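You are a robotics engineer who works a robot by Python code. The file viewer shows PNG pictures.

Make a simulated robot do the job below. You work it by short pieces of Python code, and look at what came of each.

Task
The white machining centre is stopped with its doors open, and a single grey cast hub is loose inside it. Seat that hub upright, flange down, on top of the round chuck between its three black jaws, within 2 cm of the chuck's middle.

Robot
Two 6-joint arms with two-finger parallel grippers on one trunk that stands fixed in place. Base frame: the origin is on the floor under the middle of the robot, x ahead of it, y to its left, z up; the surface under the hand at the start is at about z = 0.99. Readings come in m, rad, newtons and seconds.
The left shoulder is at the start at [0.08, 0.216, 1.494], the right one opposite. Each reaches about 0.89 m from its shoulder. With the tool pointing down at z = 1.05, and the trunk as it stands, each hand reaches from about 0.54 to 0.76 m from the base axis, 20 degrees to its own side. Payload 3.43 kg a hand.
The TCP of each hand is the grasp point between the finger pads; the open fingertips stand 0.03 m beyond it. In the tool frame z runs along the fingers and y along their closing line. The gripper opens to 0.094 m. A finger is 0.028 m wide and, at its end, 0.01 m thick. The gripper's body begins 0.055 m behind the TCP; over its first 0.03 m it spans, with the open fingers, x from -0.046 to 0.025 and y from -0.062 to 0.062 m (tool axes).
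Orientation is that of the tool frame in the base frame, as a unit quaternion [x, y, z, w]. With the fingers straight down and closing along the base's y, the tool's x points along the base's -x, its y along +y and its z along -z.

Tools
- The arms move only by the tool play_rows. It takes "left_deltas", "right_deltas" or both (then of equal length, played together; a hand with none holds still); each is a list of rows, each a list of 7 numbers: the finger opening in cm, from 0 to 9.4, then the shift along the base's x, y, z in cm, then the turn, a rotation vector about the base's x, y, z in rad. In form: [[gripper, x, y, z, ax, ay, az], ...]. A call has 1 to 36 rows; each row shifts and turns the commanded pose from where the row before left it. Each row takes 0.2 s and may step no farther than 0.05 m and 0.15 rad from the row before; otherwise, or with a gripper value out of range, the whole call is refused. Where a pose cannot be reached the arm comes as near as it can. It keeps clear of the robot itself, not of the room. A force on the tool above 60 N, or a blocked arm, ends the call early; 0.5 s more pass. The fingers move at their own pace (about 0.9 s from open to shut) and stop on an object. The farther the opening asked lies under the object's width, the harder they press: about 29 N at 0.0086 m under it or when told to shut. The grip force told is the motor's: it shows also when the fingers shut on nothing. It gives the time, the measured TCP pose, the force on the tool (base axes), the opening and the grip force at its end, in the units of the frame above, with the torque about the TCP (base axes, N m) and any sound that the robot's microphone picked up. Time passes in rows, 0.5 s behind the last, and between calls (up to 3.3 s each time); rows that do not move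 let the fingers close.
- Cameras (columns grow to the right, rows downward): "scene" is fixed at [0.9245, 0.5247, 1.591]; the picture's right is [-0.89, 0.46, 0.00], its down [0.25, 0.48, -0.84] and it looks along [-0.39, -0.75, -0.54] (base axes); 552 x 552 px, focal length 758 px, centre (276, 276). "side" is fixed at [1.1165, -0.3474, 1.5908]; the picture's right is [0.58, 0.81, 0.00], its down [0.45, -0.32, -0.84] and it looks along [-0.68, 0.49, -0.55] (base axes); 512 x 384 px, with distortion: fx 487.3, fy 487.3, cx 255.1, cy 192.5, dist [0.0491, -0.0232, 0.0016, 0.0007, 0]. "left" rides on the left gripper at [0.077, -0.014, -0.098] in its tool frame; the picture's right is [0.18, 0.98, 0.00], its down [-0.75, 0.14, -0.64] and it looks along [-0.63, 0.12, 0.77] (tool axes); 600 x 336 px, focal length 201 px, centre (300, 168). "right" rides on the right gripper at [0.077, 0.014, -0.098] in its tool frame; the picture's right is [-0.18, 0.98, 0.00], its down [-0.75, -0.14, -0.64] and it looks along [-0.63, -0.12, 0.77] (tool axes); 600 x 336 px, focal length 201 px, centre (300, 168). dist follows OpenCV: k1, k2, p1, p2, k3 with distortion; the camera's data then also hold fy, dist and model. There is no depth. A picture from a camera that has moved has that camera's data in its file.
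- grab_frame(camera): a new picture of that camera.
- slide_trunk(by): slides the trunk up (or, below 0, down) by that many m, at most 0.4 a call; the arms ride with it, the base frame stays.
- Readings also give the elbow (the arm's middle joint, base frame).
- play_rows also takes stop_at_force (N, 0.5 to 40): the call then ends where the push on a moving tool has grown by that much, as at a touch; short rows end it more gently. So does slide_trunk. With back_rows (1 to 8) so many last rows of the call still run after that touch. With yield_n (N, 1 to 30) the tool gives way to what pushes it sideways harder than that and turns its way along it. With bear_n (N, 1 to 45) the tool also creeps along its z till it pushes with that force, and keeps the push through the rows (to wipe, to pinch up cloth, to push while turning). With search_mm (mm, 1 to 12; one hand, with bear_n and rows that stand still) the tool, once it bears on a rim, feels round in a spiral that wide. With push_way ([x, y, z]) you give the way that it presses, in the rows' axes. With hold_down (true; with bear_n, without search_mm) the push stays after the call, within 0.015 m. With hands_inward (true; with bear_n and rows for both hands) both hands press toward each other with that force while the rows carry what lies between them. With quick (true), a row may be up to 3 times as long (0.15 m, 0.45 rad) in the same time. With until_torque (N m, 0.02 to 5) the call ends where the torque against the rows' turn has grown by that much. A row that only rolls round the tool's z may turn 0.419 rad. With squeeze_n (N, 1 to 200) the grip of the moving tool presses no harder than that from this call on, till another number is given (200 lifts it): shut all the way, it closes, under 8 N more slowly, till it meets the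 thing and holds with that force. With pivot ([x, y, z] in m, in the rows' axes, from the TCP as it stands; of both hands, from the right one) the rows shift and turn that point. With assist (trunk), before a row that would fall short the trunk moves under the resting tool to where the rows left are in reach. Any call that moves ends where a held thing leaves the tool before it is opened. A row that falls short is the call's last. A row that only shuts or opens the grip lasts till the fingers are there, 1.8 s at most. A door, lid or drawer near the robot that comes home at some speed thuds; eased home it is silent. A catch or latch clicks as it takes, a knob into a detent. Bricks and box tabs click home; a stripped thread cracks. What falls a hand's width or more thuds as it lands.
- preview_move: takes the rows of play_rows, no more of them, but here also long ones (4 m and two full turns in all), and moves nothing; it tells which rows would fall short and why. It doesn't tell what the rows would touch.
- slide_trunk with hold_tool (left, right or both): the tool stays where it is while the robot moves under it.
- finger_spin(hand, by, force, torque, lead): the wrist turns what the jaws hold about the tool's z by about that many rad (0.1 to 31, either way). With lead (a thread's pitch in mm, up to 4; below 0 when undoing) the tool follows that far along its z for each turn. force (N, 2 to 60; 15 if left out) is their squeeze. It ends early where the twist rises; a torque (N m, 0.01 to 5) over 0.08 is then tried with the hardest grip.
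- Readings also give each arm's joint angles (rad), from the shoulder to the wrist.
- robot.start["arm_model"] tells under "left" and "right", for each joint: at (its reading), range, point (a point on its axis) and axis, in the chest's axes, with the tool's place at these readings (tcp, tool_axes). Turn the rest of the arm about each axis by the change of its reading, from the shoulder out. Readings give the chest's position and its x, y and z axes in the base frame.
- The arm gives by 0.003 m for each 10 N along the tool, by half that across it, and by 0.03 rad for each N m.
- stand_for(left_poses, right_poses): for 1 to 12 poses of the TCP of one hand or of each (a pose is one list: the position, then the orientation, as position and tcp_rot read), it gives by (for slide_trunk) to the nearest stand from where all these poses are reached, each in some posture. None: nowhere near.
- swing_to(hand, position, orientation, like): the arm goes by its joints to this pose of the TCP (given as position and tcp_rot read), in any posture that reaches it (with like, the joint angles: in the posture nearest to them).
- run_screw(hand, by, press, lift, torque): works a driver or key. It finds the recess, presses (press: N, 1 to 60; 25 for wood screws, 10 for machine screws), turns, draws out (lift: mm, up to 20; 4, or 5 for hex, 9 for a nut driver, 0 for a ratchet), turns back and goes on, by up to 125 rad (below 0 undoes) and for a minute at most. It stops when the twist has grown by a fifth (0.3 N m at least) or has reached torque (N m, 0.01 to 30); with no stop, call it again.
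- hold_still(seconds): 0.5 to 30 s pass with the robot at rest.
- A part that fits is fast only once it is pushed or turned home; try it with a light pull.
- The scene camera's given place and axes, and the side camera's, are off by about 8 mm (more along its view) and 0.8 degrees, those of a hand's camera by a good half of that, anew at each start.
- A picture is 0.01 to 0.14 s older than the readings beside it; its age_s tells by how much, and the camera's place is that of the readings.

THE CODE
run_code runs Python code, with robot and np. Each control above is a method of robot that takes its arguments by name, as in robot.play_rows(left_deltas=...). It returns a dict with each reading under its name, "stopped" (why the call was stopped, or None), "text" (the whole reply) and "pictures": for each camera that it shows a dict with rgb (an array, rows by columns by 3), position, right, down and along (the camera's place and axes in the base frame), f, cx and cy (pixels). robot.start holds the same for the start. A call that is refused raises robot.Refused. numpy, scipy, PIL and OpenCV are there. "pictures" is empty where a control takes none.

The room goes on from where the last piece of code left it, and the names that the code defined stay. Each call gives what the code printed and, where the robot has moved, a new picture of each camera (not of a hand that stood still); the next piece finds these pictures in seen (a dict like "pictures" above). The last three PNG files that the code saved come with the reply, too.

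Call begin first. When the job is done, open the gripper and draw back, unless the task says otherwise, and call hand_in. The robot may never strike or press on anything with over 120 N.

Request:
begin()

```text
The code runs in /workdir/runs/start0.
t: 0.0
left_position: [0.6825, 0.2157, 1.1707]
left_tcp_rot: [0.001, 1.0, 0.001, 0.0]
left_ft_force: [-0.2, 0.2, 0.4]
left_wrist_torque: [0.01, 0.01, -0.03]
left_grip_width: 0.0939
left_grasp_force: 0.0
left_joint angles: [0.0, 0.85, 0.0, 1.136, -0.002, -1.984, -0.002]
left_elbow: [0.377, 0.2164, 1.2816]
right_position: [0.6831, -0.2153, 1.1621]
right_tcp_rot: [0.0, 1.0, 0.0, 0.0]
right_ft_force: [-1.4, -0.4, 0.3]
right_wrist_torque: [0.02, -0.01, -0.01]
right_grip_width: 0.0938
right_grasp_force: 0.0
right_joint angles: [0.0, 0.841, 0.0, 1.126, 0.0, -1.965, 0.0]
right_elbow: [0.3746, -0.2169, 1.2809]
trunk travel left (down, up): [-0.825, 0.015]
chest position: [-0.0002, 0.0005, 1.494]
chest axes: [[1.0, 0.0, -0.0003], [0.0, 1.0, 0.0], [0.0003, 0.0, 1.0]]
at 0 s; pictures: scene, right, left, side
```

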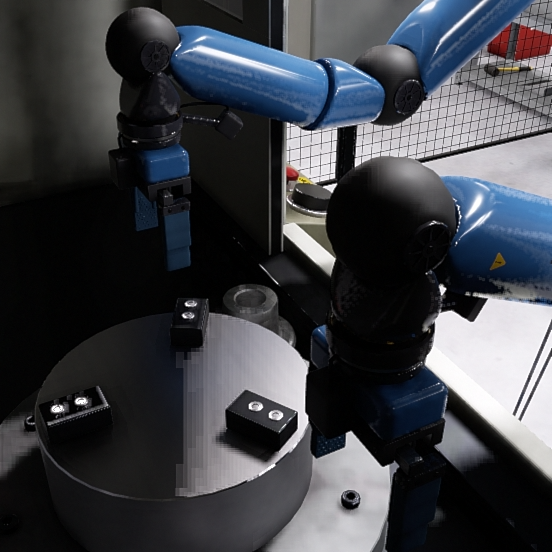

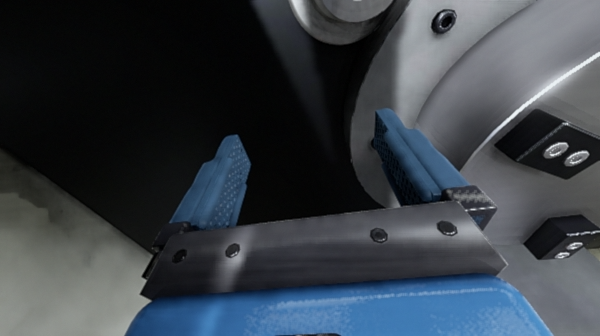

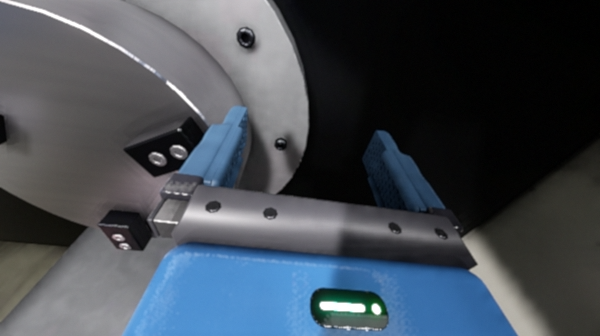

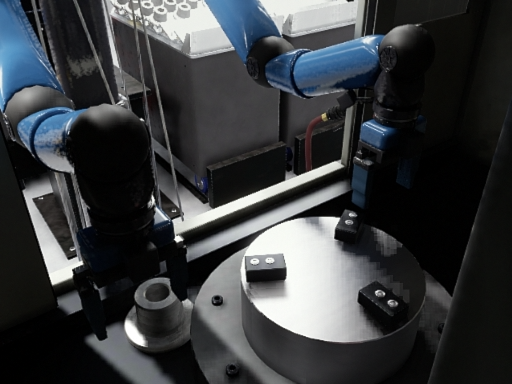

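```python
from PIL import Image
import cv2
S=robot.start
print(S.keys())
for k,p in S['pictures'].items():
    print(k,{a:(b if a!='rgb' else b.shape) for a,b in p.items()})
print(S['arm_model'])
def sv(p,name,box=None,s=2,g=1.0):
    im=p['rgb']
    if box: im=im[box[1]:box[3],box[0]:box[2]]
    im=(255*(im/255.)**g).astype(np.uint8)
    im=cv2.resize(im,None,fx=s,fy=s,interpolation=cv2.INTER_CUBIC)
    Image.fromarray(im).save(name)
P0=S['pictures']
sv(P0['scene'],'a.png',s=2,g=0.6)
sv(P0['side'],'b.png',s=2.5,g=0.6)
sv(P0['right'],'c.png',s=2,g=0.6)
```

```text
dict_keys(['stopped', 'text', 't', 'left_position', 'left_tcp_rot', 'left_ft_force', 'left_wrist_torque', 'left_grip_width', 'left_grasp_force', 'left_joint angles', 'left_elbow', 'right_position', 'right_tcp_rot', 'right_ft_force', 'right_wrist_torque', 'right_grip_width', 'right_grasp_force', 'right_joint angles', 'right_elbow', 'trunk travel left (down, up)', 'chest position', 'chest axes', 'pictures', 'arm_model'])
scene {'position': array([0.9245, 0.5247, 1.591 ]), 'right': array([-0.8866,  0.4626,  0.    ]), 'down': array([ 0.248 ,  0.4754, -0.8441]), 'along': array([-0.3905, -0.7484, -0.5362]), 'f': 758.3, 'cx': 276.0, 'cy': 276.0, 'age_s': 0.033, 'rgb': (552, 552, 3)}
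right {'position': array([ 0.6066, -0.2019,  1.2605]), 'right': array([ 1.849e-01,  9.828e-01, -9.000e-04]), 'down': array([ 0.7535, -0.1411,  0.6421]), 'along': array([ 0.6309, -0.1194, -0.7665]), 'f': 201.3, 'cx': 300.0, 'cy': 168.0, 'age_s': 0.051, 'rgb': (336, 600, 3)}
left {'position': array([0.6041, 0.2008, 1.2687]), 'right': array([-0.1825,  0.9832,  0.002 ]), 'down': array([0.7538, 0.1387, 0.6423]), 'along': array([ 0.6312,  0.1187, -0.7665]), 'f': 201.3, 'cx': 300.0, 'cy': 168.0, 'age_s': 0.041, 'rgb': (336, 600, 3)}
side {'position': array([ 1.1165, -0.3474,  1.5908]), 'right': array([0.5822, 0.8131, 0.    ]), 'down': array([ 0.4466, -0.3197, -0.8357]), 'along': array([-0.6795,  0.4865, -0.5492]), 'f': 487.3, 'cx': 255.1, 'cy': 192.5, 'fy': 487.3, 'dist': array([ 0.0491, -0.0232,  0.0016,  0.0007,  0.    ]), 'model': 'radial', 'age_s': 0.045, 'rgb': (384, 512, 3)}
{'left': {'at': [0.0, 0.84928, 0.0, 1.13534, -0.00105, -1.98461, -0.00244], 'range': [[-1.8675, 1.8675], [-1.15192, 2.16421], [0.0, 0.0], [0.03491, 2.56563], [-2.86234, 2.86234], [-2.00713, 2.00713], [-3.00197, 3.00197]], 'point': [[0.0794, 0.2156, 0.1021], [0.0795, 0.2156, 0.0002], [0.1611, 0.2156, -0.0716], [0.3761, 0.2156, -0.2113], [0.484, 0.2156, -0.2043], [0.6817, 0.2156, -0.1173], [0.6817, 0.2157, -0.1873]], 'axis': [[-0.0003, 0.0, 1.0], [0.0, -1.0, 0.0], [0.0, 0.0, 0.0], [0.0, -1.0, 0.0], [-0.9154, 0.0, -0.4025], [0.0004, -1.0, -0.0009], [-0.0004, -0.0009, 1.0]], 'slides': [False, False, False, False, False, False, False], 'tcp': [0.6818, 0.2158, -0.3223], 'tool_axes': [[-1.0, 0.0021, -0.0004], [0.0021, 1.0, 0.0009], [0.0004, 0.0009, -1.0]]}, 'right': {'at': [0.0, 0.84073, 0.0, 1.12556, 0.00017, -1.96611, 0.0007], 'range': [[-1.8675, 1.8675], [-1.15192, 2.16421], [0.0, 0.0], [0.03491, 2.56563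], [-2.86234, 2.86234], [-2.00713, 2.00713], [-3.00197, 3.00197]], 'point': [[0.0794, -0.2156, 0.1021], [0.0795, -0.2156, 0.0002], [0.1605, -0.2156, -0.0723], [0.3743, -0.2156, -0.2138], [0.4823, -0.2157, -0.2088], [0.6816, -0.2157, -0.1255], [0.6816, -0.2156, -0.1955]], 'axis': [[0.0003, 0.0, -1.0], [0.0, -1.0, 0.0], [0.0, 0.0, 0.0], [0.0, -1.0, 0.0], [0.9227, 0.0, 0.3855], [0.0, -1.0, -0.0002], [0.0005, 0.0002, -1.0]], 'slides': [False, False, False, False, False, False, False], 'tcp': [0.6817, -0.2156, -0.3305], 'tool_axes': [[-1.0, 0.0007, -0.0005], [0.0007, 1.0, 0.0002], [0.0005, 0.0002, -1.0]]}}
at 0 s; pictures: a.png, b.png, c.png
```

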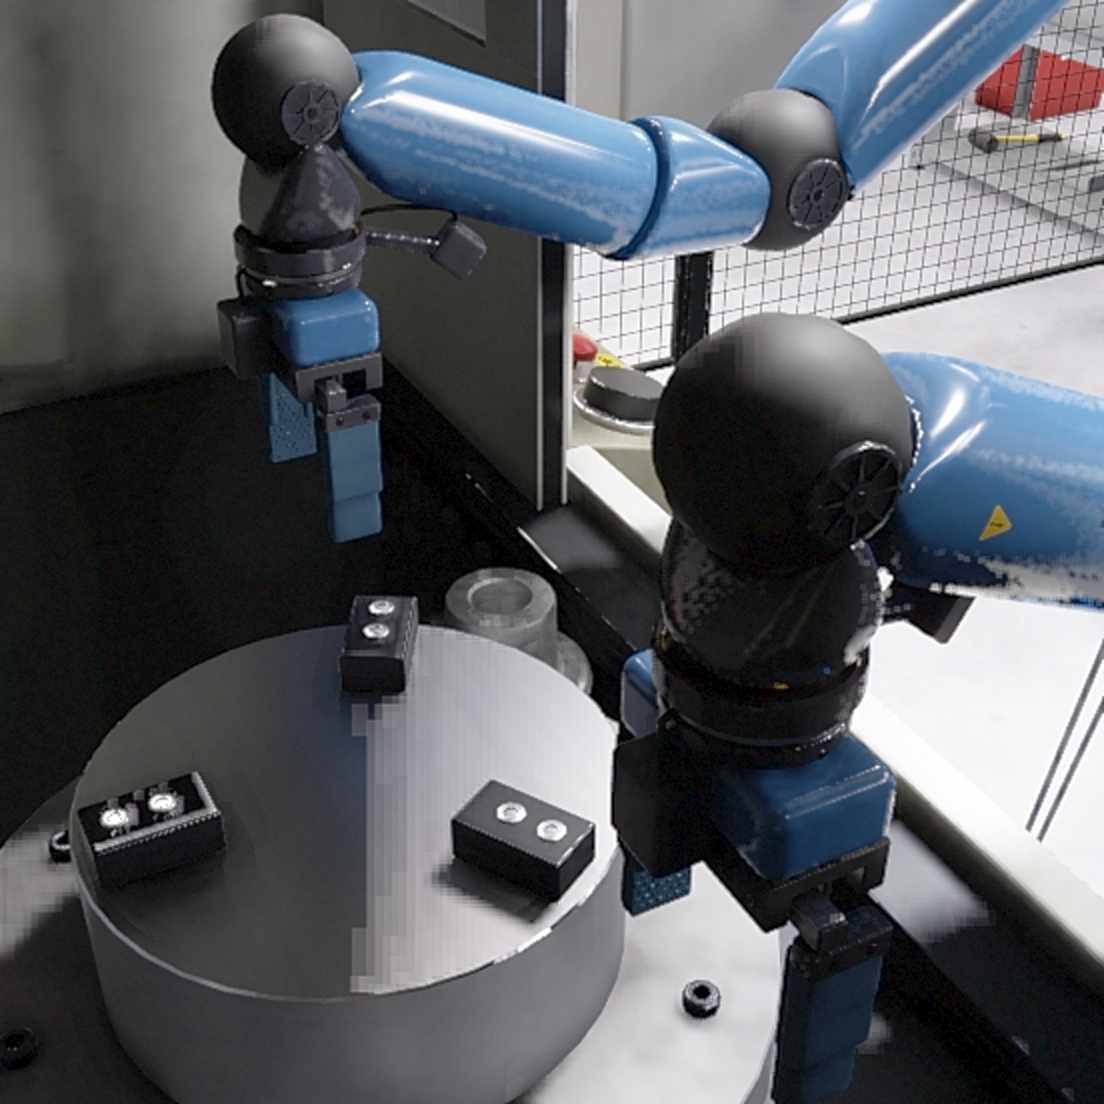

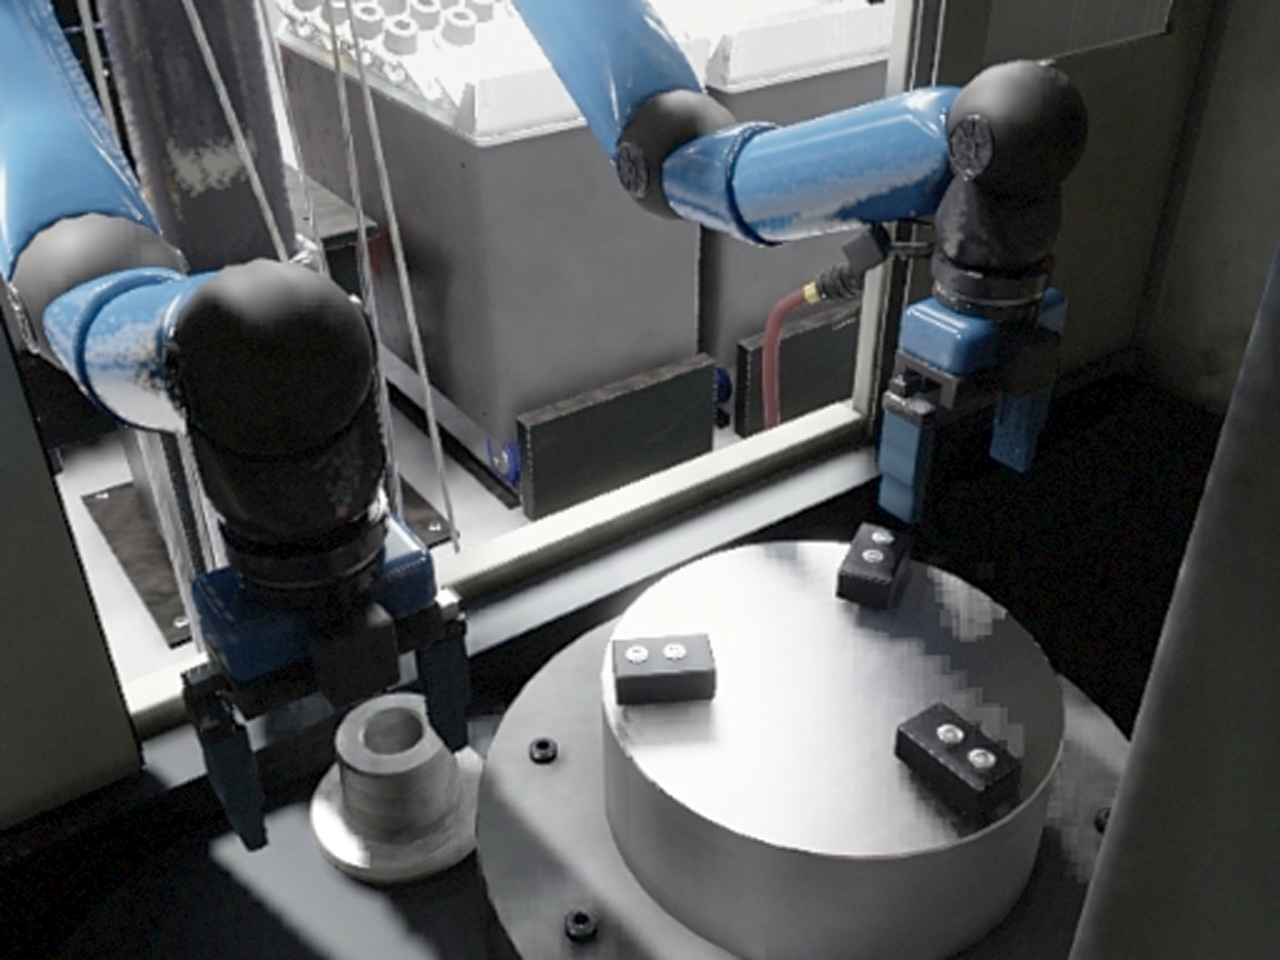

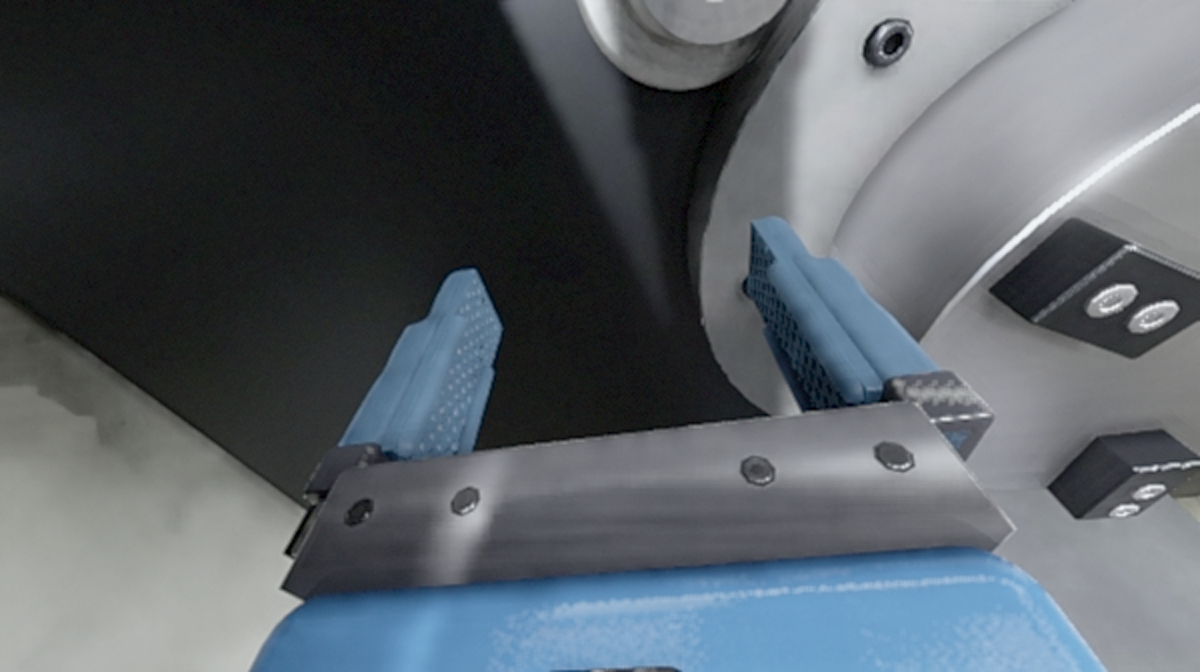

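```python
def ray(p,u,v):
    x=(u-p['cx'])/p['f']; y=(v-p['cy'])/p.get('fy',p['f'])
    if 'dist' in p:
        K=np.array([[p['f'],0,p['cx']],[0,p['fy'],p['cy']],[0,0,1]])
        x,y=cv2.undistortPoints(np.array([[[u,v]]],float),K,np.array(p['dist']))[0,0]
    d=np.array(p['along'])+x*np.array(p['right'])+y*np.array(p['down'])
    return np.array(p['position']),d/np.linalg.norm(d)
def tri(*obs):
    A=np.zeros((3,3));b=np.zeros(3);R=[]
    for p,u,v in obs:
        o,d=ray(p,u,v);M=np.eye(3)-np.outer(d,d);A+=M;b+=M@o;R.append((M,o))
    X=np.linalg.solve(A,b)
    return X.round(4),[round(float(np.linalg.norm(M@(X-o))),4) for M,o in R]
def onz(p,u,v,z):
    o,d=ray(p,u,v);return o+d*(z-o[2])/d[2]
def proj(p,X):
    X=np.atleast_2d(X)-np.array(p['position'])
    c=np.stack([X@p['right'],X@p['down'],X@p['along']],1)
    K=np.array([[p['f'],0,p['cx']],[0,p.get('fy',p['f']),p['cy']],[0,0,1]])
    return cv2.projectPoints(c,np.zeros(3),np.zeros(3),K,np.array(p.get('dist',np.zeros(5)),float))[0][:,0]
sc,sd,rc,lc=P0['scene'],P0['side'],P0['right'],P0['left']
print('hubtop',tri((sc,250,300),(sd,391/2.5,733/2.5)))
pts={'Aout':((381,608),(637,654)),'Ain':((376,631),(674,652)),'Bin':((511,812),(873,555)),'Bout':((551,829),(882,538)),'Cin':((162,803),(950,735)),'Cout':((116,818),(981,760))}
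Q={}
for k,(a,b) in pts.items():
    Q[k]=tri((sc,a[0]/2,a[1]/2),(sd,b[0]/2.5,b[1]/2.5));print(k,Q[k])
print(np.mean([Q[k][0] for k in Q],0))
print('Aout r',tri((rc,555.5,150),(sc,381/2,304),(sd,637/2.5,654/2.5)))
print('Ain r',tri((rc,576.5,158),(sc,376/2,631/2),(sd,674/2.5,652/2.5)))
print('bolt',tri((rc,444,21),(sd,543/2.5,749/2.5)))
print('bolt L',tri((lc,246,37),(sc,351,498)))
print('Bin',tri((lc,157.5,159),(sc,511/2,406)),tri((lc,157.5,159),(sd,873/2.5,555/2.5)))
for n,X in (('r',S['right_position']),('l',S['left_position'])):
    for s in(-1,1):
        T=np.array(X)+[0,s*0.052,-0.03]
        print(n,s,proj(sc,T)*2,proj(sd,T)*2.5)
```

```text
hubtop (array([ 0.6039, -0.1623,  1.0719]), [0.0037, 0.0037])
Aout (array([ 0.7157, -0.0635,  1.1622]), [0.0036, 0.0036])
Ain (array([ 0.7254, -0.0465,  1.162 ]), [0.0038, 0.0038])
Bin (array([0.725 , 0.1   , 1.1624]), [0.0041, 0.0041])
Bout (array([0.7153, 0.1168, 1.1623]), [0.0044, 0.0044])
Cin (array([0.8512, 0.0261, 1.1616]), [0.0039, 0.0039])
Cout (array([0.8705, 0.0259, 1.1612]), [0.0041, 0.0041])
[0.76718333 0.02646667 1.16195   ]
Aout r (array([ 0.7113, -0.0618,  1.1591]), [0.0058, 0.0058, 0.0049])
Ain r (array([ 0.721 , -0.0446,  1.1589]), [0.0059, 0.0058, 0.0051])
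bolt (array([ 0.6446, -0.0805,  1.0401]), [0.001, 0.001])
bolt L (array([0.644 , 0.1509, 1.0582]), [0.0099, 0.0099])
Bin (array([0.7179, 0.1027, 1.1528]), [0.0109, 0.0109]) (array([0.716 , 0.1128, 1.1473]), [0.0014, 0.0014])
r -1 [[304.36362109 472.31222945]] [[244.98665908 826.19168495]]
r 1 [[367.14196412 552.73609077]] [[440.48362958 733.09605228]]
l -1 [[670.99766685 923.47288574]] [[889.36705973 510.56199565]]
l 1 [[ 826.64351802 1120.13773414]] [[997.73823158 460.58715344]]
at 0 s; pictures: none, as the robot has not moved
```

```python
from scipy.spatial.transform import Rotation as Rot
def pv(rows):
    r=robot.preview_move(right_deltas=rows);print(r['text']);print()
pv([[9.4,-7.9,5.3,-1.2,0,0,0],[9.4,0,0,-10.5,0,0,0]])
pv([[9.4,-7.9,5.3,-1.2,0,0,0],[9.4,0,0,4,0,0,0],[9.4,0,0,4,0,0,0],[9.4,0,0,3,0,0,0],[9.4,16,19,0,0,0,0],[9.4,0,0,-7,0,0,0]])
print(robot.stand_for(right_poses=[[0.604,-0.162,1.045,0,1,0,0],[0.604,-0.162,1.25,0,1,0,0],[0.765,0.028,1.25,0,1,0,0],[0.765,0.028,1.19,0,1,0,0]])['text'])
# chuck rim
for z in (1.125,1.135,1.145):
    for nm,p,s,L in (('scene',sc,2,[(72,810),(130,697),(290,630),(520,655),(612,740),(580,905),(450,982),(320,997),(170,968),(95,895)]),('side',sd,2.5,[(603,672),(640,592),(780,543),(960,575),(1050,660),(1062,730),(990,826),(860,855),(720,822),(630,745)])):
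        W=np.array([onz(p,u/s,v/s,z) for u,v in L])[:,:2]
        c=np.linalg.lstsq(np.c_[2*W,np.ones(len(W))],(W**2).sum(1),rcond=None)[0]
        print(z,nm,c[:2].round(4),np.sqrt(c[2]+c[:2]@c[:2]).round(4))
print('sill',onz(sd,140/2.5,745/2.5,1.02),onz(sd,865/2.5,430/2.5,1.02))
sv(sd,'a.png',(110,260,210,360),8,0.7)
sv(sc,'b.png',(200,265,310,375),8,0.7)
```

```text
right hand would fall short: row 1, 2 (row 1: joint 5 at its end (1 is at the shoulder); short by 0.073 m and 0.0 rad; another posture of the arm reaches the last pose; with assist the robot looks for a place from which the rows are in reach)

right hand would fall short: row 1, 2, 3, 4, 5, 6 (row 1: joint 5 at its end (1 is at the shoulder); short by 0.073 m and 0.0 rad; no clear posture reaches the last pose from here; with assist the robot looks for a place from which the rows are in reach)

by: None
1.125 scene [0.7592 0.0067] 0.1278
1.125 side [0.7609 0.0391] 0.1261
1.135 scene [0.7628 0.0179] 0.1251
1.135 side [0.7685 0.0308] 0.1234
1.145 scene [0.7663 0.029 ] 0.1223
1.145 side [0.7762 0.0225] 0.1207
sill [ 0.47402246 -0.27779347  1.02      ] [0.46149564 0.37579895 1.02      ]
at 0 s; pictures: scene, side, a.png, b.png
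```

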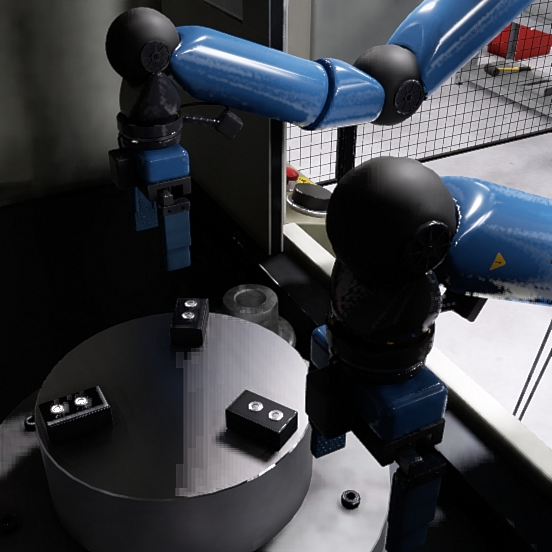

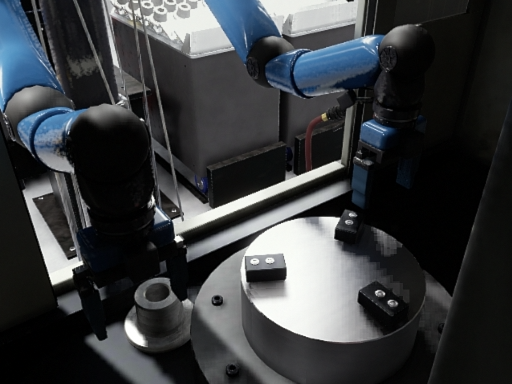

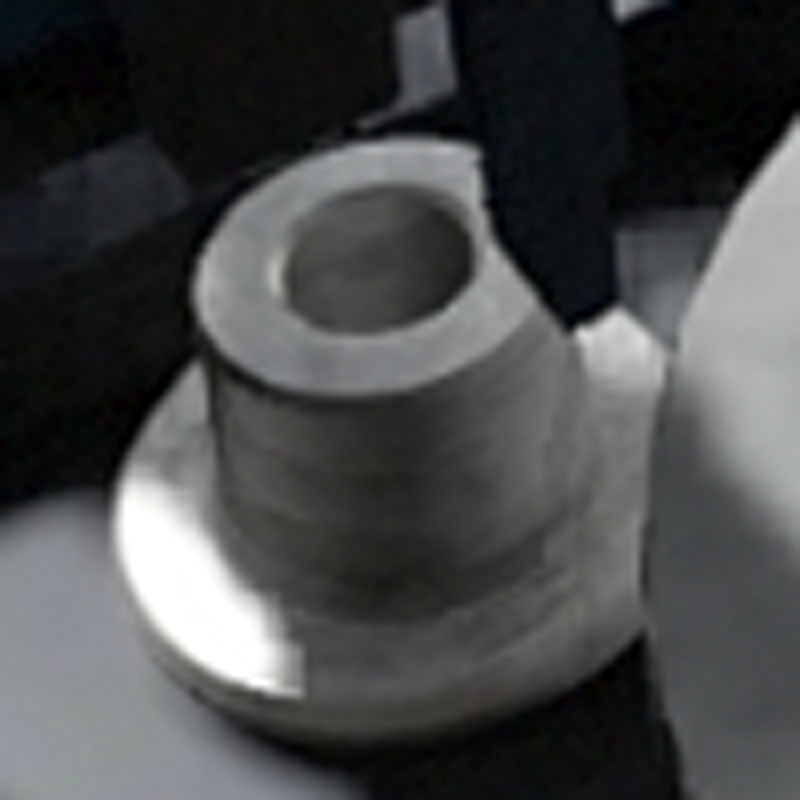

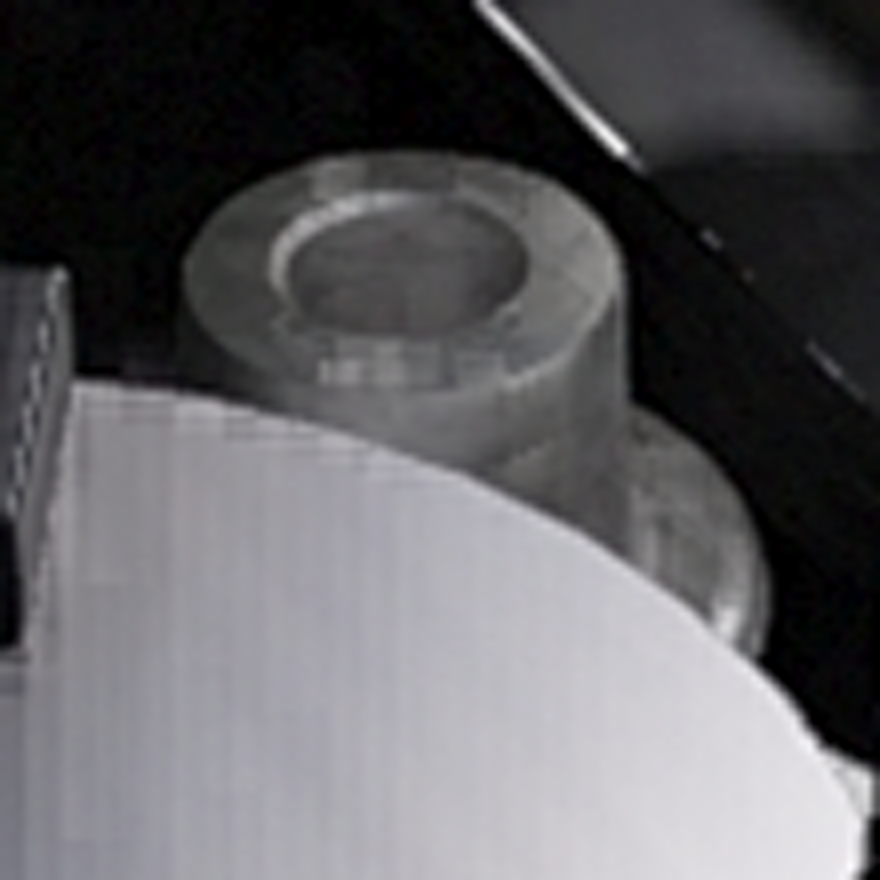

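```python
def plane(p,a,b,s):
    o,d1=ray(p,a[0]/s,a[1]/s);o,d2=ray(p,b[0]/s,b[1]/s);n=np.cross(d1,d2);n/=np.linalg.norm(n);return n,n@o
def line(l1,l2,y=-0.16):
    (n1,c1),(n2,c2)=l1,l2
    return np.linalg.solve([n1,n2,[0,1,0]],[c1,c2,y]).round(3)
print('outer',line(plane(sc,(590,447),(1104,905),2),plane(sd,(122,690),(850,402),2.5)))
print('inner',line(plane(sc,(567,455),(1104,965),2),plane(sd,(130,717),(860,418),2.5)))
print('ledge',line(plane(sc,(520,528),(640,650),2),plane(sd,(470,648),(878,482),2.5)))
print('cam proj',proj(sc,rc['position'])*2,proj(sd,lc['position'])*2.5)
o,d=ray(sc,460/2,247/2);print('box r',o+d*(-0.202-o[1])/d[1])
o,d=ray(sd,865/2.5,250/2.5);print('box l',o+d*(0.201-o[1])/d[1])
def circ(p,L,z):
    W=np.array([onz(p,u,v,z) for u,v in L])[:,:2]
    c=np.linalg.lstsq(np.c_[2*W,np.ones(len(W))],(W**2).sum(1),rcond=None)[0]
    return c[:2].round(4),np.sqrt(c[2]+c[:2]@c[:2]).round(4)
f=lambda L,o:[(o[0]+u/8,o[1]+v/8) for u,v in L]
top_sd=f([(193,285),(230,205),(320,152),(420,138),(520,300),(450,370),(340,398),(240,372)],(110,260))
top_sc=f([(183,280),(240,190),(400,150),(560,190),(622,275),(560,360),(410,395),(250,362)],(200,265))
fl_sd=f([(113,520),(140,430),(195,360),(150,625),(290,698),(450,680),(600,600),(660,350)],(110,260))
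print('top',circ(sd,top_sd,1.07),circ(sc,top_sc,1.07))
for z in (0.99,1.0,1.01,1.02):print(z,circ(sd,fl_sd,z))
def Rt(tilt,yaw):
    return Rot.from_euler('z',yaw,degrees=True)*Rot.from_euler('y',-tilt,degrees=True)*Rot.from_quat([0,1,0,0])
print(Rt(25,0).as_matrix().round(2))
def mk(start,R0,wps,g=9.4):
    rows=[];p=np.array(start,float);R=R0
    for X,Rn in wps:
        rows.append([g,*((np.array(X)-p)*100),*(Rn*R.inv()).as_rotvec()]);p=np.array(X);R=Rn
    return rows
for t in (20,25,30):
    print(t)
    pv(mk(S['right_position'],Rot.from_quat(S['right_tcp_rot']),[([0.66,-0.19,1.17],Rt(t,3)),([0.602,-0.16,1.14],Rt(t,6)),([0.602,-0.16,1.05],Rt(t,6)),([0.602,-0.16,1.18],Rt(t,6)),([0.63,-0.165,1.22],Rt(t,6)),([0.65,-0.165,1.26],Rt(t,6)),([0.765,0.028,1.26],Rt(t,19.6)),([0.765,0.028,1.195],Rt(t,19.6))]))
```

```text
outer [ 0.402 -0.16   1.009]
inner [ 0.419 -0.16   0.998]
ledge [ 0.516 -0.16   1.024]
cam proj [[454.60388786 291.27857273]] [[865.25699773 273.2130847 ]]
box r [ 0.60235084 -0.202       1.28563931]
box l [0.60140164 0.201      1.28374123]
top (array([ 0.6061, -0.1621]), np.float64(0.0324)) (array([ 0.597 , -0.1711]), np.float64(0.0335))
0.99 (array([ 0.5836, -0.1531]), np.float64(0.0563))
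1.0 (array([ 0.5924, -0.1564]), np.float64(0.0554))
1.01 (array([ 0.6013, -0.1596]), np.float64(0.0544))
1.02 (array([ 0.6102, -0.1628]), np.float64(0.0535))
[[-0.91  0.    0.42]
 [ 0.    1.    0.  ]
 [-0.42  0.   -0.91]]
20
right hand would fall short: row 6 (row 6: joint 5 at its end (1 is at the shoulder); short by 0.044 m and 0.0 rad; another posture of the arm reaches the last pose; with assist the robot looks for a place from which the rows are in reach)

25
every row is in reach

30
every row is in reach
at 0 s; pictures: scene, side
```

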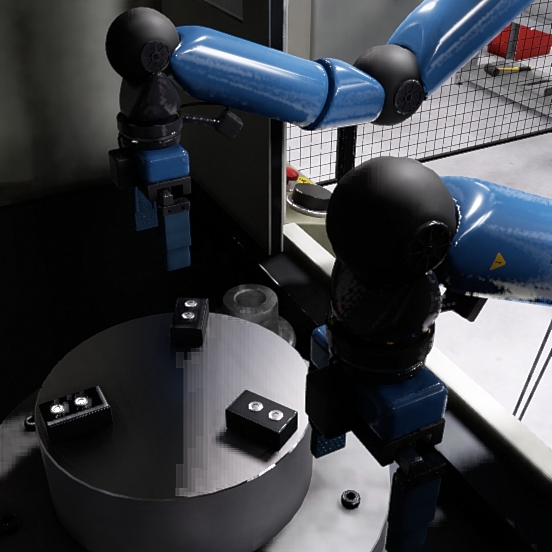

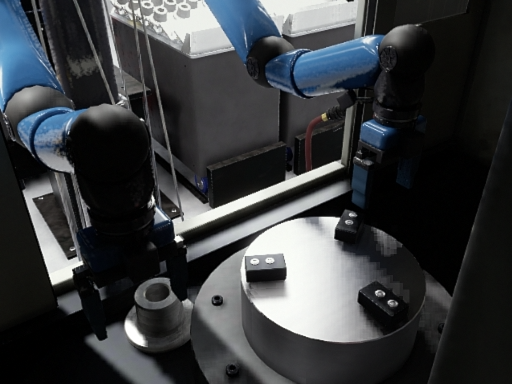

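```python
last=S
def cur(): return np.array(last['right_position']),Rot.from_quat(last['right_tcp_rot'])
def rows_to(wps,g,step=0.02,rstep=0.06,start=None):
    p,R=start or cur();rows=[]
    for X,Rn in wps:
        X=np.array(X,float);Rn=Rn if Rn is not None else R
        dv=(Rn*R.inv()).as_rotvec();dp=X-p
        n=max(1,int(np.ceil(max(np.linalg.norm(dp)/step,np.linalg.norm(dv)/rstep))))
        rows+=[[g,*map(float,dp*100/n),*map(float,dv/n)]]*n
        p,R=X,Rn
    return rows
def show(r):
    print('stopped',r['stopped'])
    for k in('t','right_position','right_tcp_rot','right_ft_force','right_wrist_torque','right_grip_width','right_grasp_force','right_joint angles','right_elbow','chest position'):print(' ',k,r.get(k))
    print([l for l in r['text'].split('\n') if not l.startswith(('left_','right_','chest','t:'))])
def play(rows,**kw):
    global last
    last=robot.play_rows(right_deltas=rows,**kw);show(last);return last
T=27
rows=rows_to([([0.66,-0.19,1.17],Rt(T,3)),([0.602,-0.163,1.145],Rt(T,6))],9.4)
print(len(rows));pv(rows)
r=play(rows+[[9.4,0,0,0,0,0,0]]*2)
```

```text
12
every row is in reach

stopped None
  t 3.0
  right_position [0.6019, -0.1638, 1.1476]
  right_tcp_rot [-0.05, 0.972, 0.013, 0.231]
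  right_ft_force [0.1, -0.9, 0.4]
  right_wrist_torque [-0.02, -0.02, 0.02]
  right_grip_width 0.0938
  right_grasp_force 0.1
  right_joint angles [-0.098, 0.344, 0.0, 1.887, 0.005, -1.761, -0.003]
  right_elbow [0.2364, -0.2, 1.1653]
  chest position [-0.0005, 0.0006, 1.494]
["right joints allow a turn about the tool's z of: [2.967, -2.967]", 'trunk travel left (down, up): [-0.825, 0.015]']
at 3 s; pictures: scene, right, side
```

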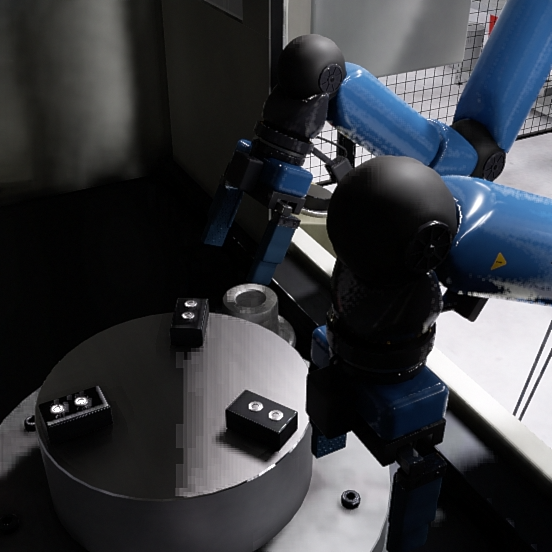

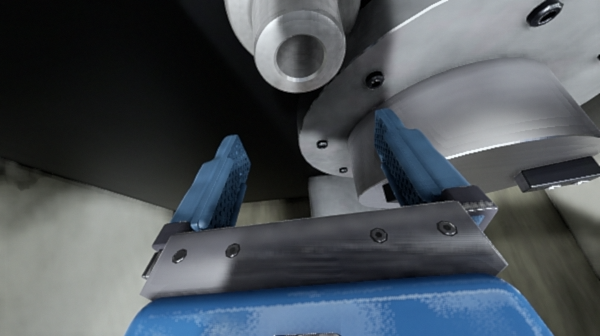

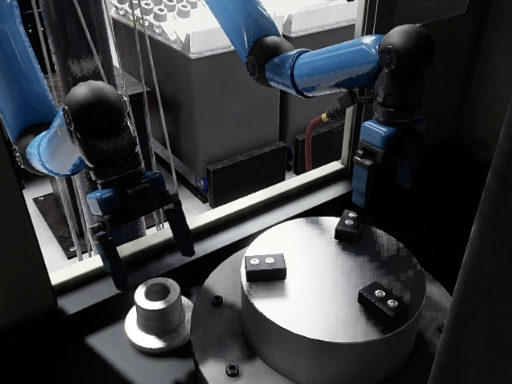

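```python
P1=dict(seen);r1=last
print({k:v for k,v in P1['right'].items() if k!='rgb'})
def ov(p,name,box,s,polys,g=0.6):
    im=p['rgb'][box[1]:box[3],box[0]:box[2]]
    im=(255*(im/255.)**g).astype(np.uint8)
    im=cv2.resize(im,None,fx=s,fy=s,interpolation=cv2.INTER_CUBIC).copy()
    for X,c in polys:
        uv=(proj(p,X)-box[:2])*s-0.5
        cv2.polylines(im,[np.round(uv).astype(np.int32)],True,c,1)
    Image.fromarray(im).save(name)
def ring(c,r,n=48):
    a=np.linspace(0,2*np.pi,n,endpoint=False);return np.array(c)+np.c_[r*np.cos(a),r*np.sin(a),0*a]
def tips(r):
    p=np.array(r['right_position']);R=Rot.from_quat(r['right_tcp_rot']);w=r['right_grip_width']/2
    return [(p+R.apply([[-.014,s*w,.03],[.014,s*w,.03],[.014,s*(w+.01),.03],[-.014,s*(w+.01),.03]]),(255,255,0)) for s in(-1,1)]
H=[0.602,-0.163,1.07]
pol=tips(r1)+[(ring(H,0.033),(255,0,0)),(ring([H[0],H[1],1.012],0.054),(0,255,0))]
ov(P1['right'],'a.png',(200,0,440,180),5,pol,0.8)
ov(P1['side'],'b.png',(85,215,225,365),7,pol)
ov(P1['scene'],'c.png',(185,200,325,350),7,pol)
```

```text
{'position': array([ 0.4871, -0.1613,  1.1993]), 'right': array([0.0614, 0.9944, 0.0856]), 'down': array([ 0.3956, -0.103 ,  0.9126]), 'along': array([ 0.9163, -0.0221, -0.3998]), 'f': 201.3, 'cx': 300.0, 'cy': 168.0, 'age_s': 0.038}
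at 3 s; pictures: a.png, b.png, c.png
```

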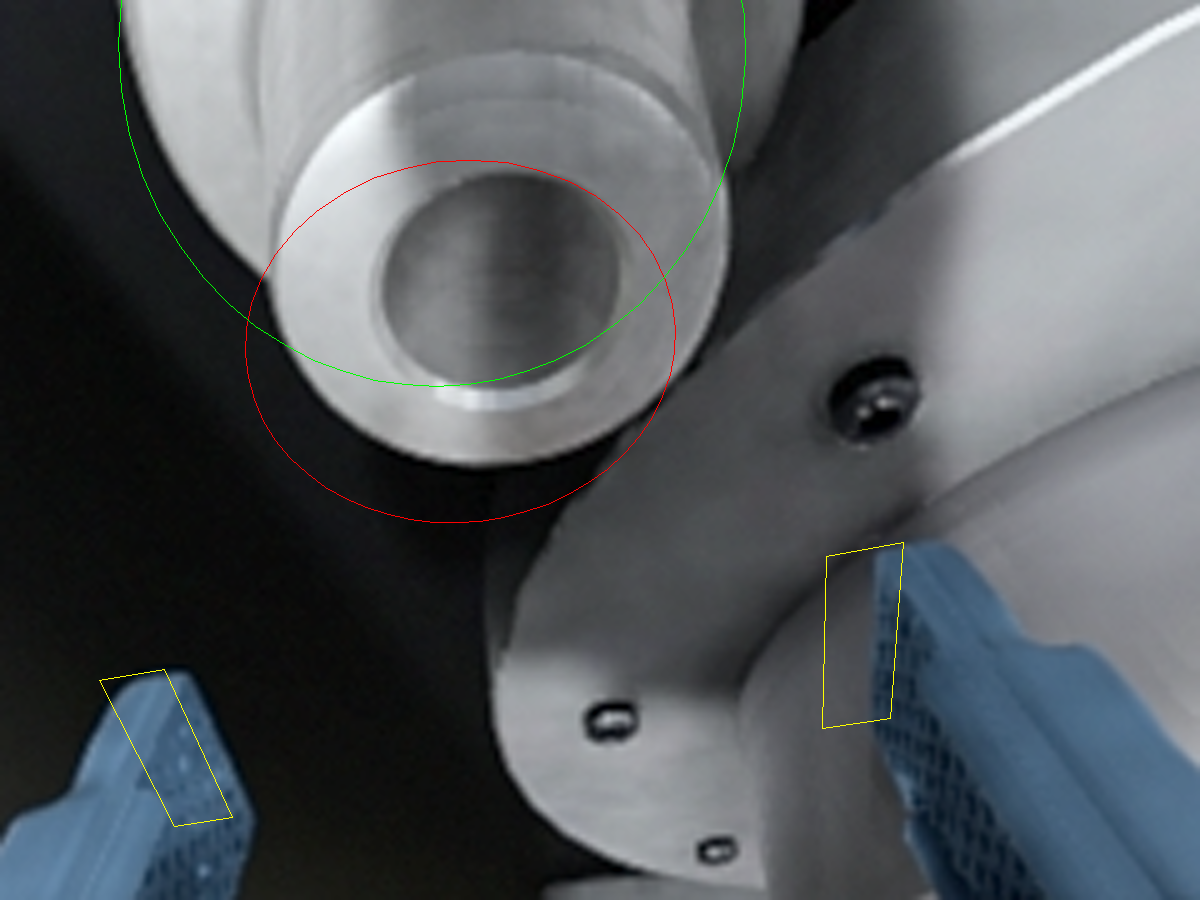

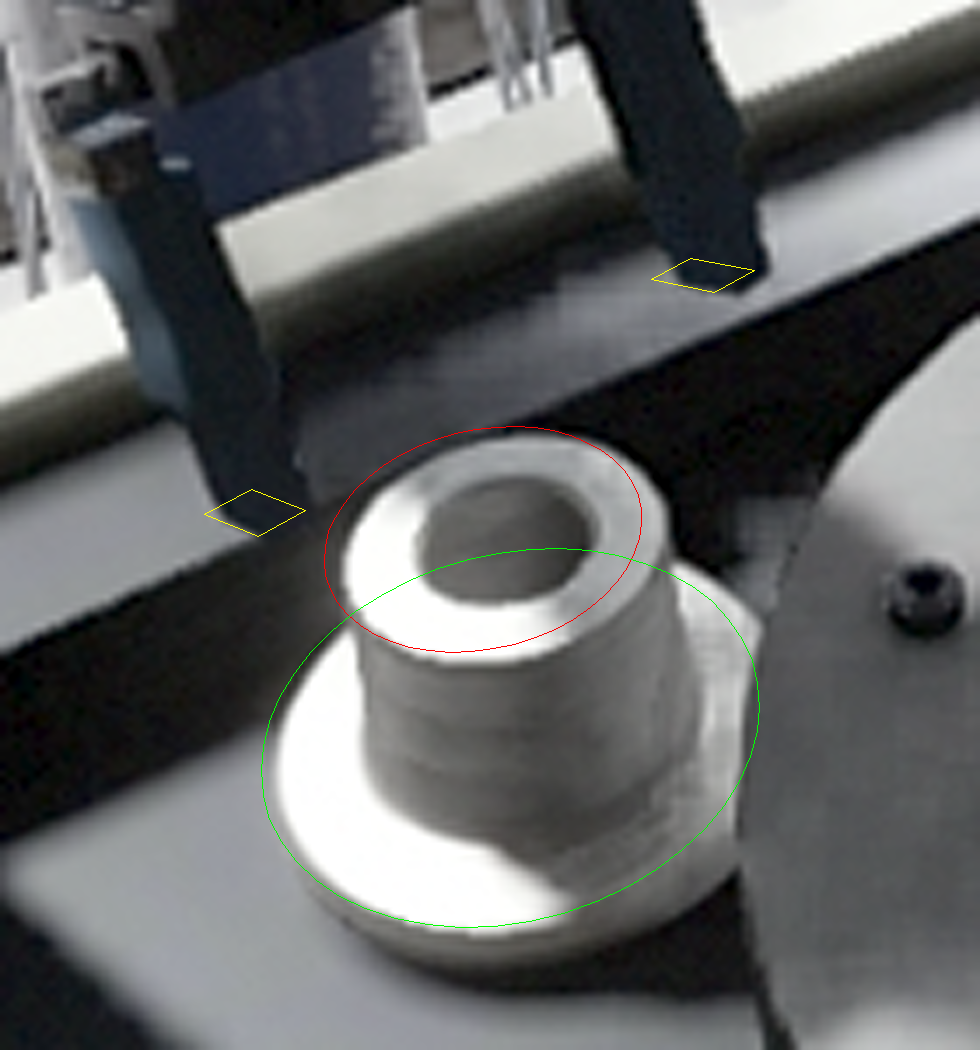

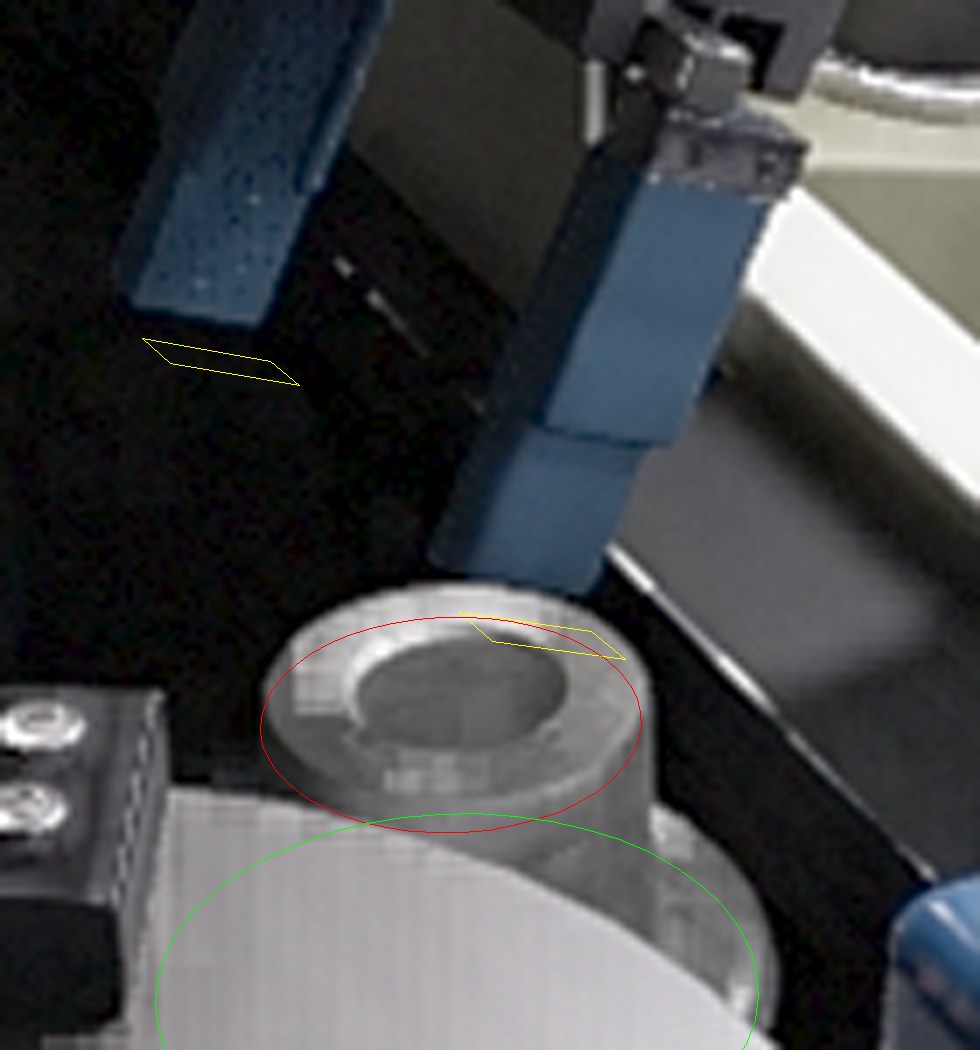

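```python
from scipy.optimize import least_squares
off={'right':np.array([36,-3])/5,'side':np.array([14,2])/7,'scene':np.array([-30,-58])/7}
g=lambda L,o,s:np.array(L)/s+o
obs={'right':g([(272,290),(290,200),(360,110),(440,65),(520,50),(620,75),(700,145),(730,230),(710,335),(620,425),(480,467),(370,435),(300,365)],(200,0),5),
'side':g([(341,570),(370,500),(450,448),(530,432),(620,452),(668,520),(640,590),(560,648),(470,662),(385,636)],(85,215),7),
'scene':g([(263,695),(300,630),(380,592),(460,582),(560,603),(630,650),(650,700),(600,765),(460,798),(330,775)],(185,200),7)}
def res(x,cams):
    o=[]
    for k in cams:
        for u,v in obs[k]-off[k]:
            W=onz(P1[k],u,v,x[2]);o.append(np.linalg.norm(W[:2]-x[:2])-x[3])
    return o
for cams in (['right','side','scene'],['right','side'],['right','scene'],['side','scene']):
    s=least_squares(res,[0.6,-0.16,1.07,0.033],args=(cams,));print(cams,s.x.round(4),np.std(s.fun).round(4))
```

```text
['right', 'side', 'scene'] [ 0.596  -0.1612  1.063   0.0339] 0.0012
['right', 'side'] [ 0.5961 -0.1604  1.0618  0.0342] 0.0007
['right', 'scene'] [ 0.5952 -0.1616  1.0633  0.0337] 0.0009
['side', 'scene'] [ 0.5977 -0.1606  1.0643  0.0337] 0.001
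at 3 s; pictures: none, as the robot has not moved
```

```python
sd=P1['side'];sc=P1['scene'];rc=P1['right']
def C(k,L,s=1,o=(0,0)): return [tuple(np.array(x)/s+o-off[k]) for x in L]
def T3(**kw): return tri(*[(P1[k],*(np.array(v)-off[k])) for k,v in kw.items()])
print('bolt',T3(right=(200+875/5,400/5),side=(85+925/7,215+598/7)))
print('bolt2',T3(right=(200+611/5,720/5),side=(232,370)))
base=C('side',[(478,820),(490,740),(520,690),(570,645),(490,900),(512,955),(1090,700),(1130,742)],2.5)
for z in (1.02,1.03,1.04):print(z,circ(sd,base,z))
br=C('right',[(495,680),(540,560),(620,440),(720,340),(850,230),(1000,135),(1190,20),(530,805),(640,868)],5,(200,0))
for z in (1.02,1.03,1.04):print(z,circ(rc,br,z))
for k,(a,b) in pts.items():
    Q[k]=T3(scene=np.array(a)/2,side=np.array(b)/2.5);print(k,Q[k])
print(np.mean([Q[k][0] for k in Q],0))
n1,c1=plane(sc,(283+4,20+8),(283+4,240+8),1);n2,c2=plane(sd,(5,180),(52,300),1)
print('door edge',np.linalg.solve([n1,n2,[0,0,1]],[c1,c2,1.15]))
sv(sd,'a.png',(0,100,260,384),4,0.5)
```

```text
bolt (array([ 0.6454, -0.0864,  1.0411]), [0.0011, 0.0011])
bolt2 (array([ 0.7635, -0.1383,  1.0426]), [0.003, 0.003])
1.02 (array([0.7532, 0.0439]), np.float64(0.2086))
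1.03 (array([0.7596, 0.037 ]), np.float64(0.2049))
1.04 (array([0.7659, 0.0302]), np.float64(0.2013))
1.02 (array([0.8009, 0.0489]), np.float64(0.2278))
1.03 (array([0.7834, 0.0372]), np.float64(0.2151))
1.04 (array([0.7659, 0.0254]), np.float64(0.2024))
Aout (array([ 0.7106, -0.0611,  1.1547]), [0.0007, 0.0007])
Ain (array([ 0.7205, -0.044 ,  1.1547]), [0.001, 0.001])
Bin (array([0.7208, 0.1031, 1.1566]), [0.0016, 0.0016])
Bout (array([0.7112, 0.1199, 1.1566]), [0.0019, 0.0019])
Cin (array([0.8478, 0.0296, 1.1554]), [0.0021, 0.0021])
Cout (array([0.8674, 0.0294, 1.1551]), [0.0023, 0.0023])
[0.76305    0.02948333 1.15551667]
door edge [ 0.48250509 -0.29044851  1.15      ]
at 3 s; pictures: a.png
```

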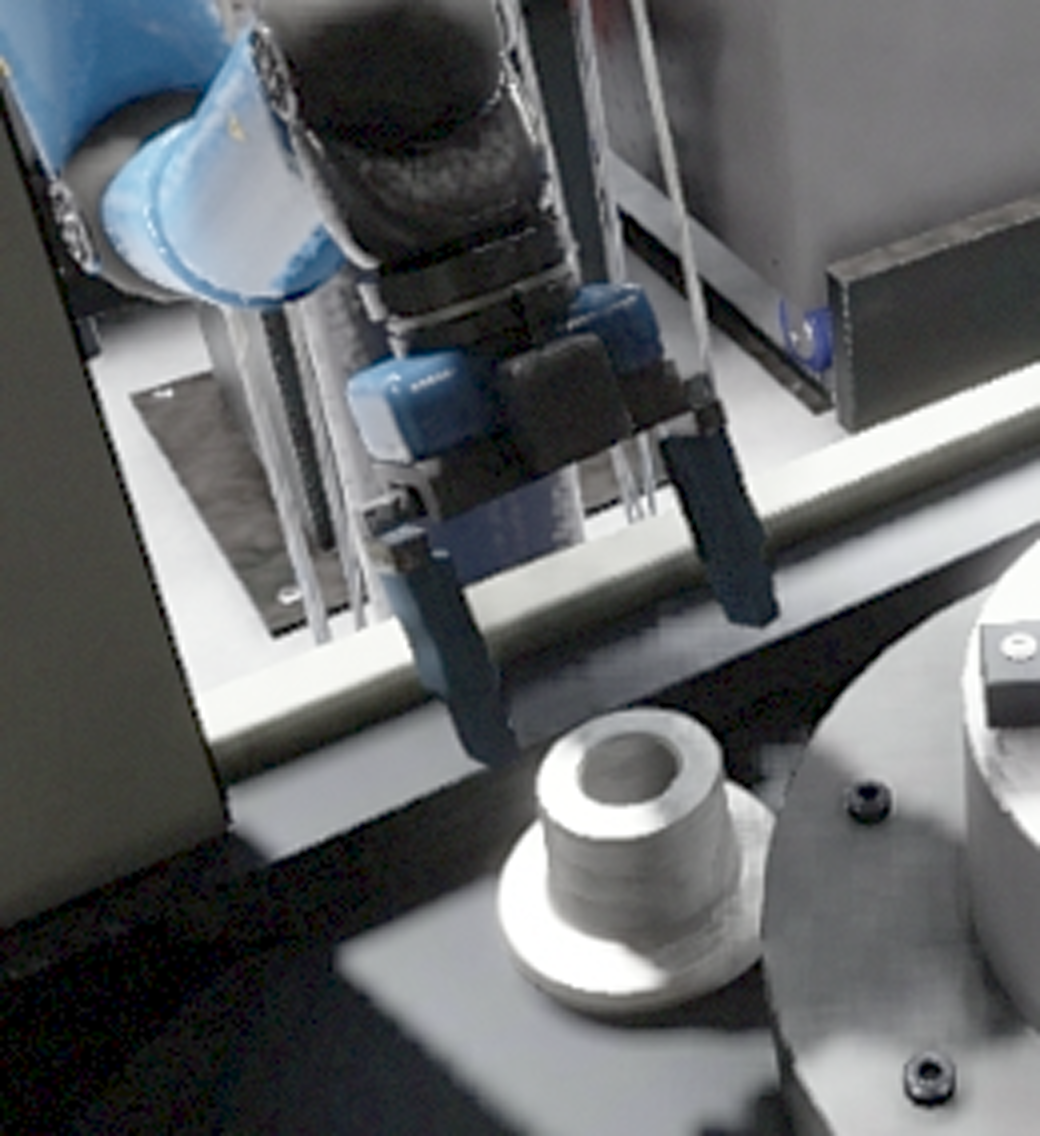

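```python
H=np.array([0.596,-0.161,1.063]);Y=28
G=Rt(T,Y)
p,R=cur()
pv(mk(p,R,[([*H[:2],1.11],G),([*H[:2],1.045],G),([0.588,-0.17,1.05],G),([0.588,-0.17,1.15],G),([0.61,-0.18,1.2],G),([0.65,-0.19,1.255],Rt(T,20)),([0.763,0.029,1.255],Rt(T,20)),([0.763,0.029,1.19],Rt(T,20))]))
rows=rows_to([([*H[:2],1.135],G),([*H[:2],1.105],G)],8.8,step=0.01)
r=play(rows+[[8.8,0,0,0,0,0,0]]*2)
```

```text
every row is in reach

stopped None
  t 5.6
  right_position [0.595, -0.1594, 1.1019]
  right_tcp_rot [-0.235, 0.943, 0.055, 0.228]
  right_ft_force [-0.8, 0.3, -0.1]
  right_wrist_torque [0.0, 0.01, 0.03]
  right_grip_width 0.088
  right_grasp_force 0.0
  right_joint angles [-0.026, 0.291, 0.0, 1.808, 0.202, -1.667, -0.398]
  right_elbow [0.2211, -0.2136, 1.1579]
  chest position [-0.0003, 0.0005, 1.494]
["right joints allow a turn about the tool's z of: [3.316, -2.618]", 'trunk travel left (down, up): [-0.825, 0.015]']
at 6 s; pictures: scene, right, side
```

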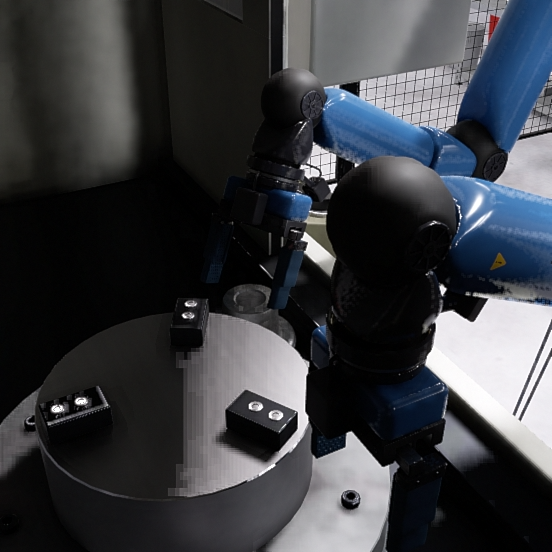

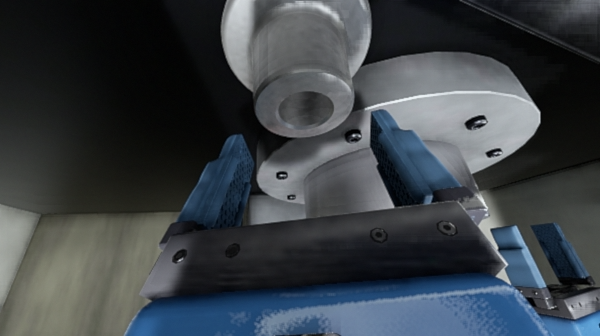

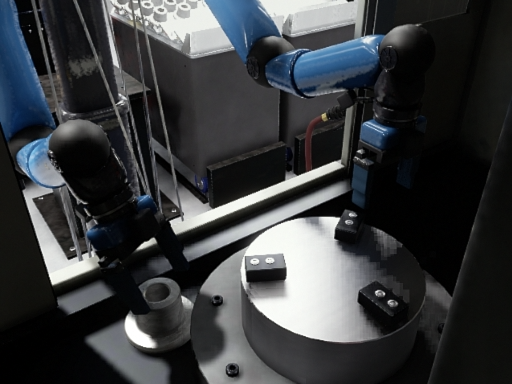

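```python
P2=dict(seen);r2=last
def cor(P,k):
    p=dict(P[k]);p['cx']=p['cx']+off[k][0];p['cy']=p['cy']+off[k][1];return p
pol=tips(r2)+[(ring(H,0.034),(255,0,0)),(ring([H[0],H[1],1.003],0.055),(0,255,0)),(ring([0.763,0.029,1.037],0.202,100),(0,255,255))]
ov(cor(P2,'right'),'a.png',(190,0,430,200),5,pol,0.8)
ov(cor(P2,'side'),'b.png',(85,215,225,365),7,pol)
ov(cor(P2,'scene'),'c.png',(185,200,325,350),7,pol)
```

```text
at 6 s; pictures: a.png, b.png, c.png
```

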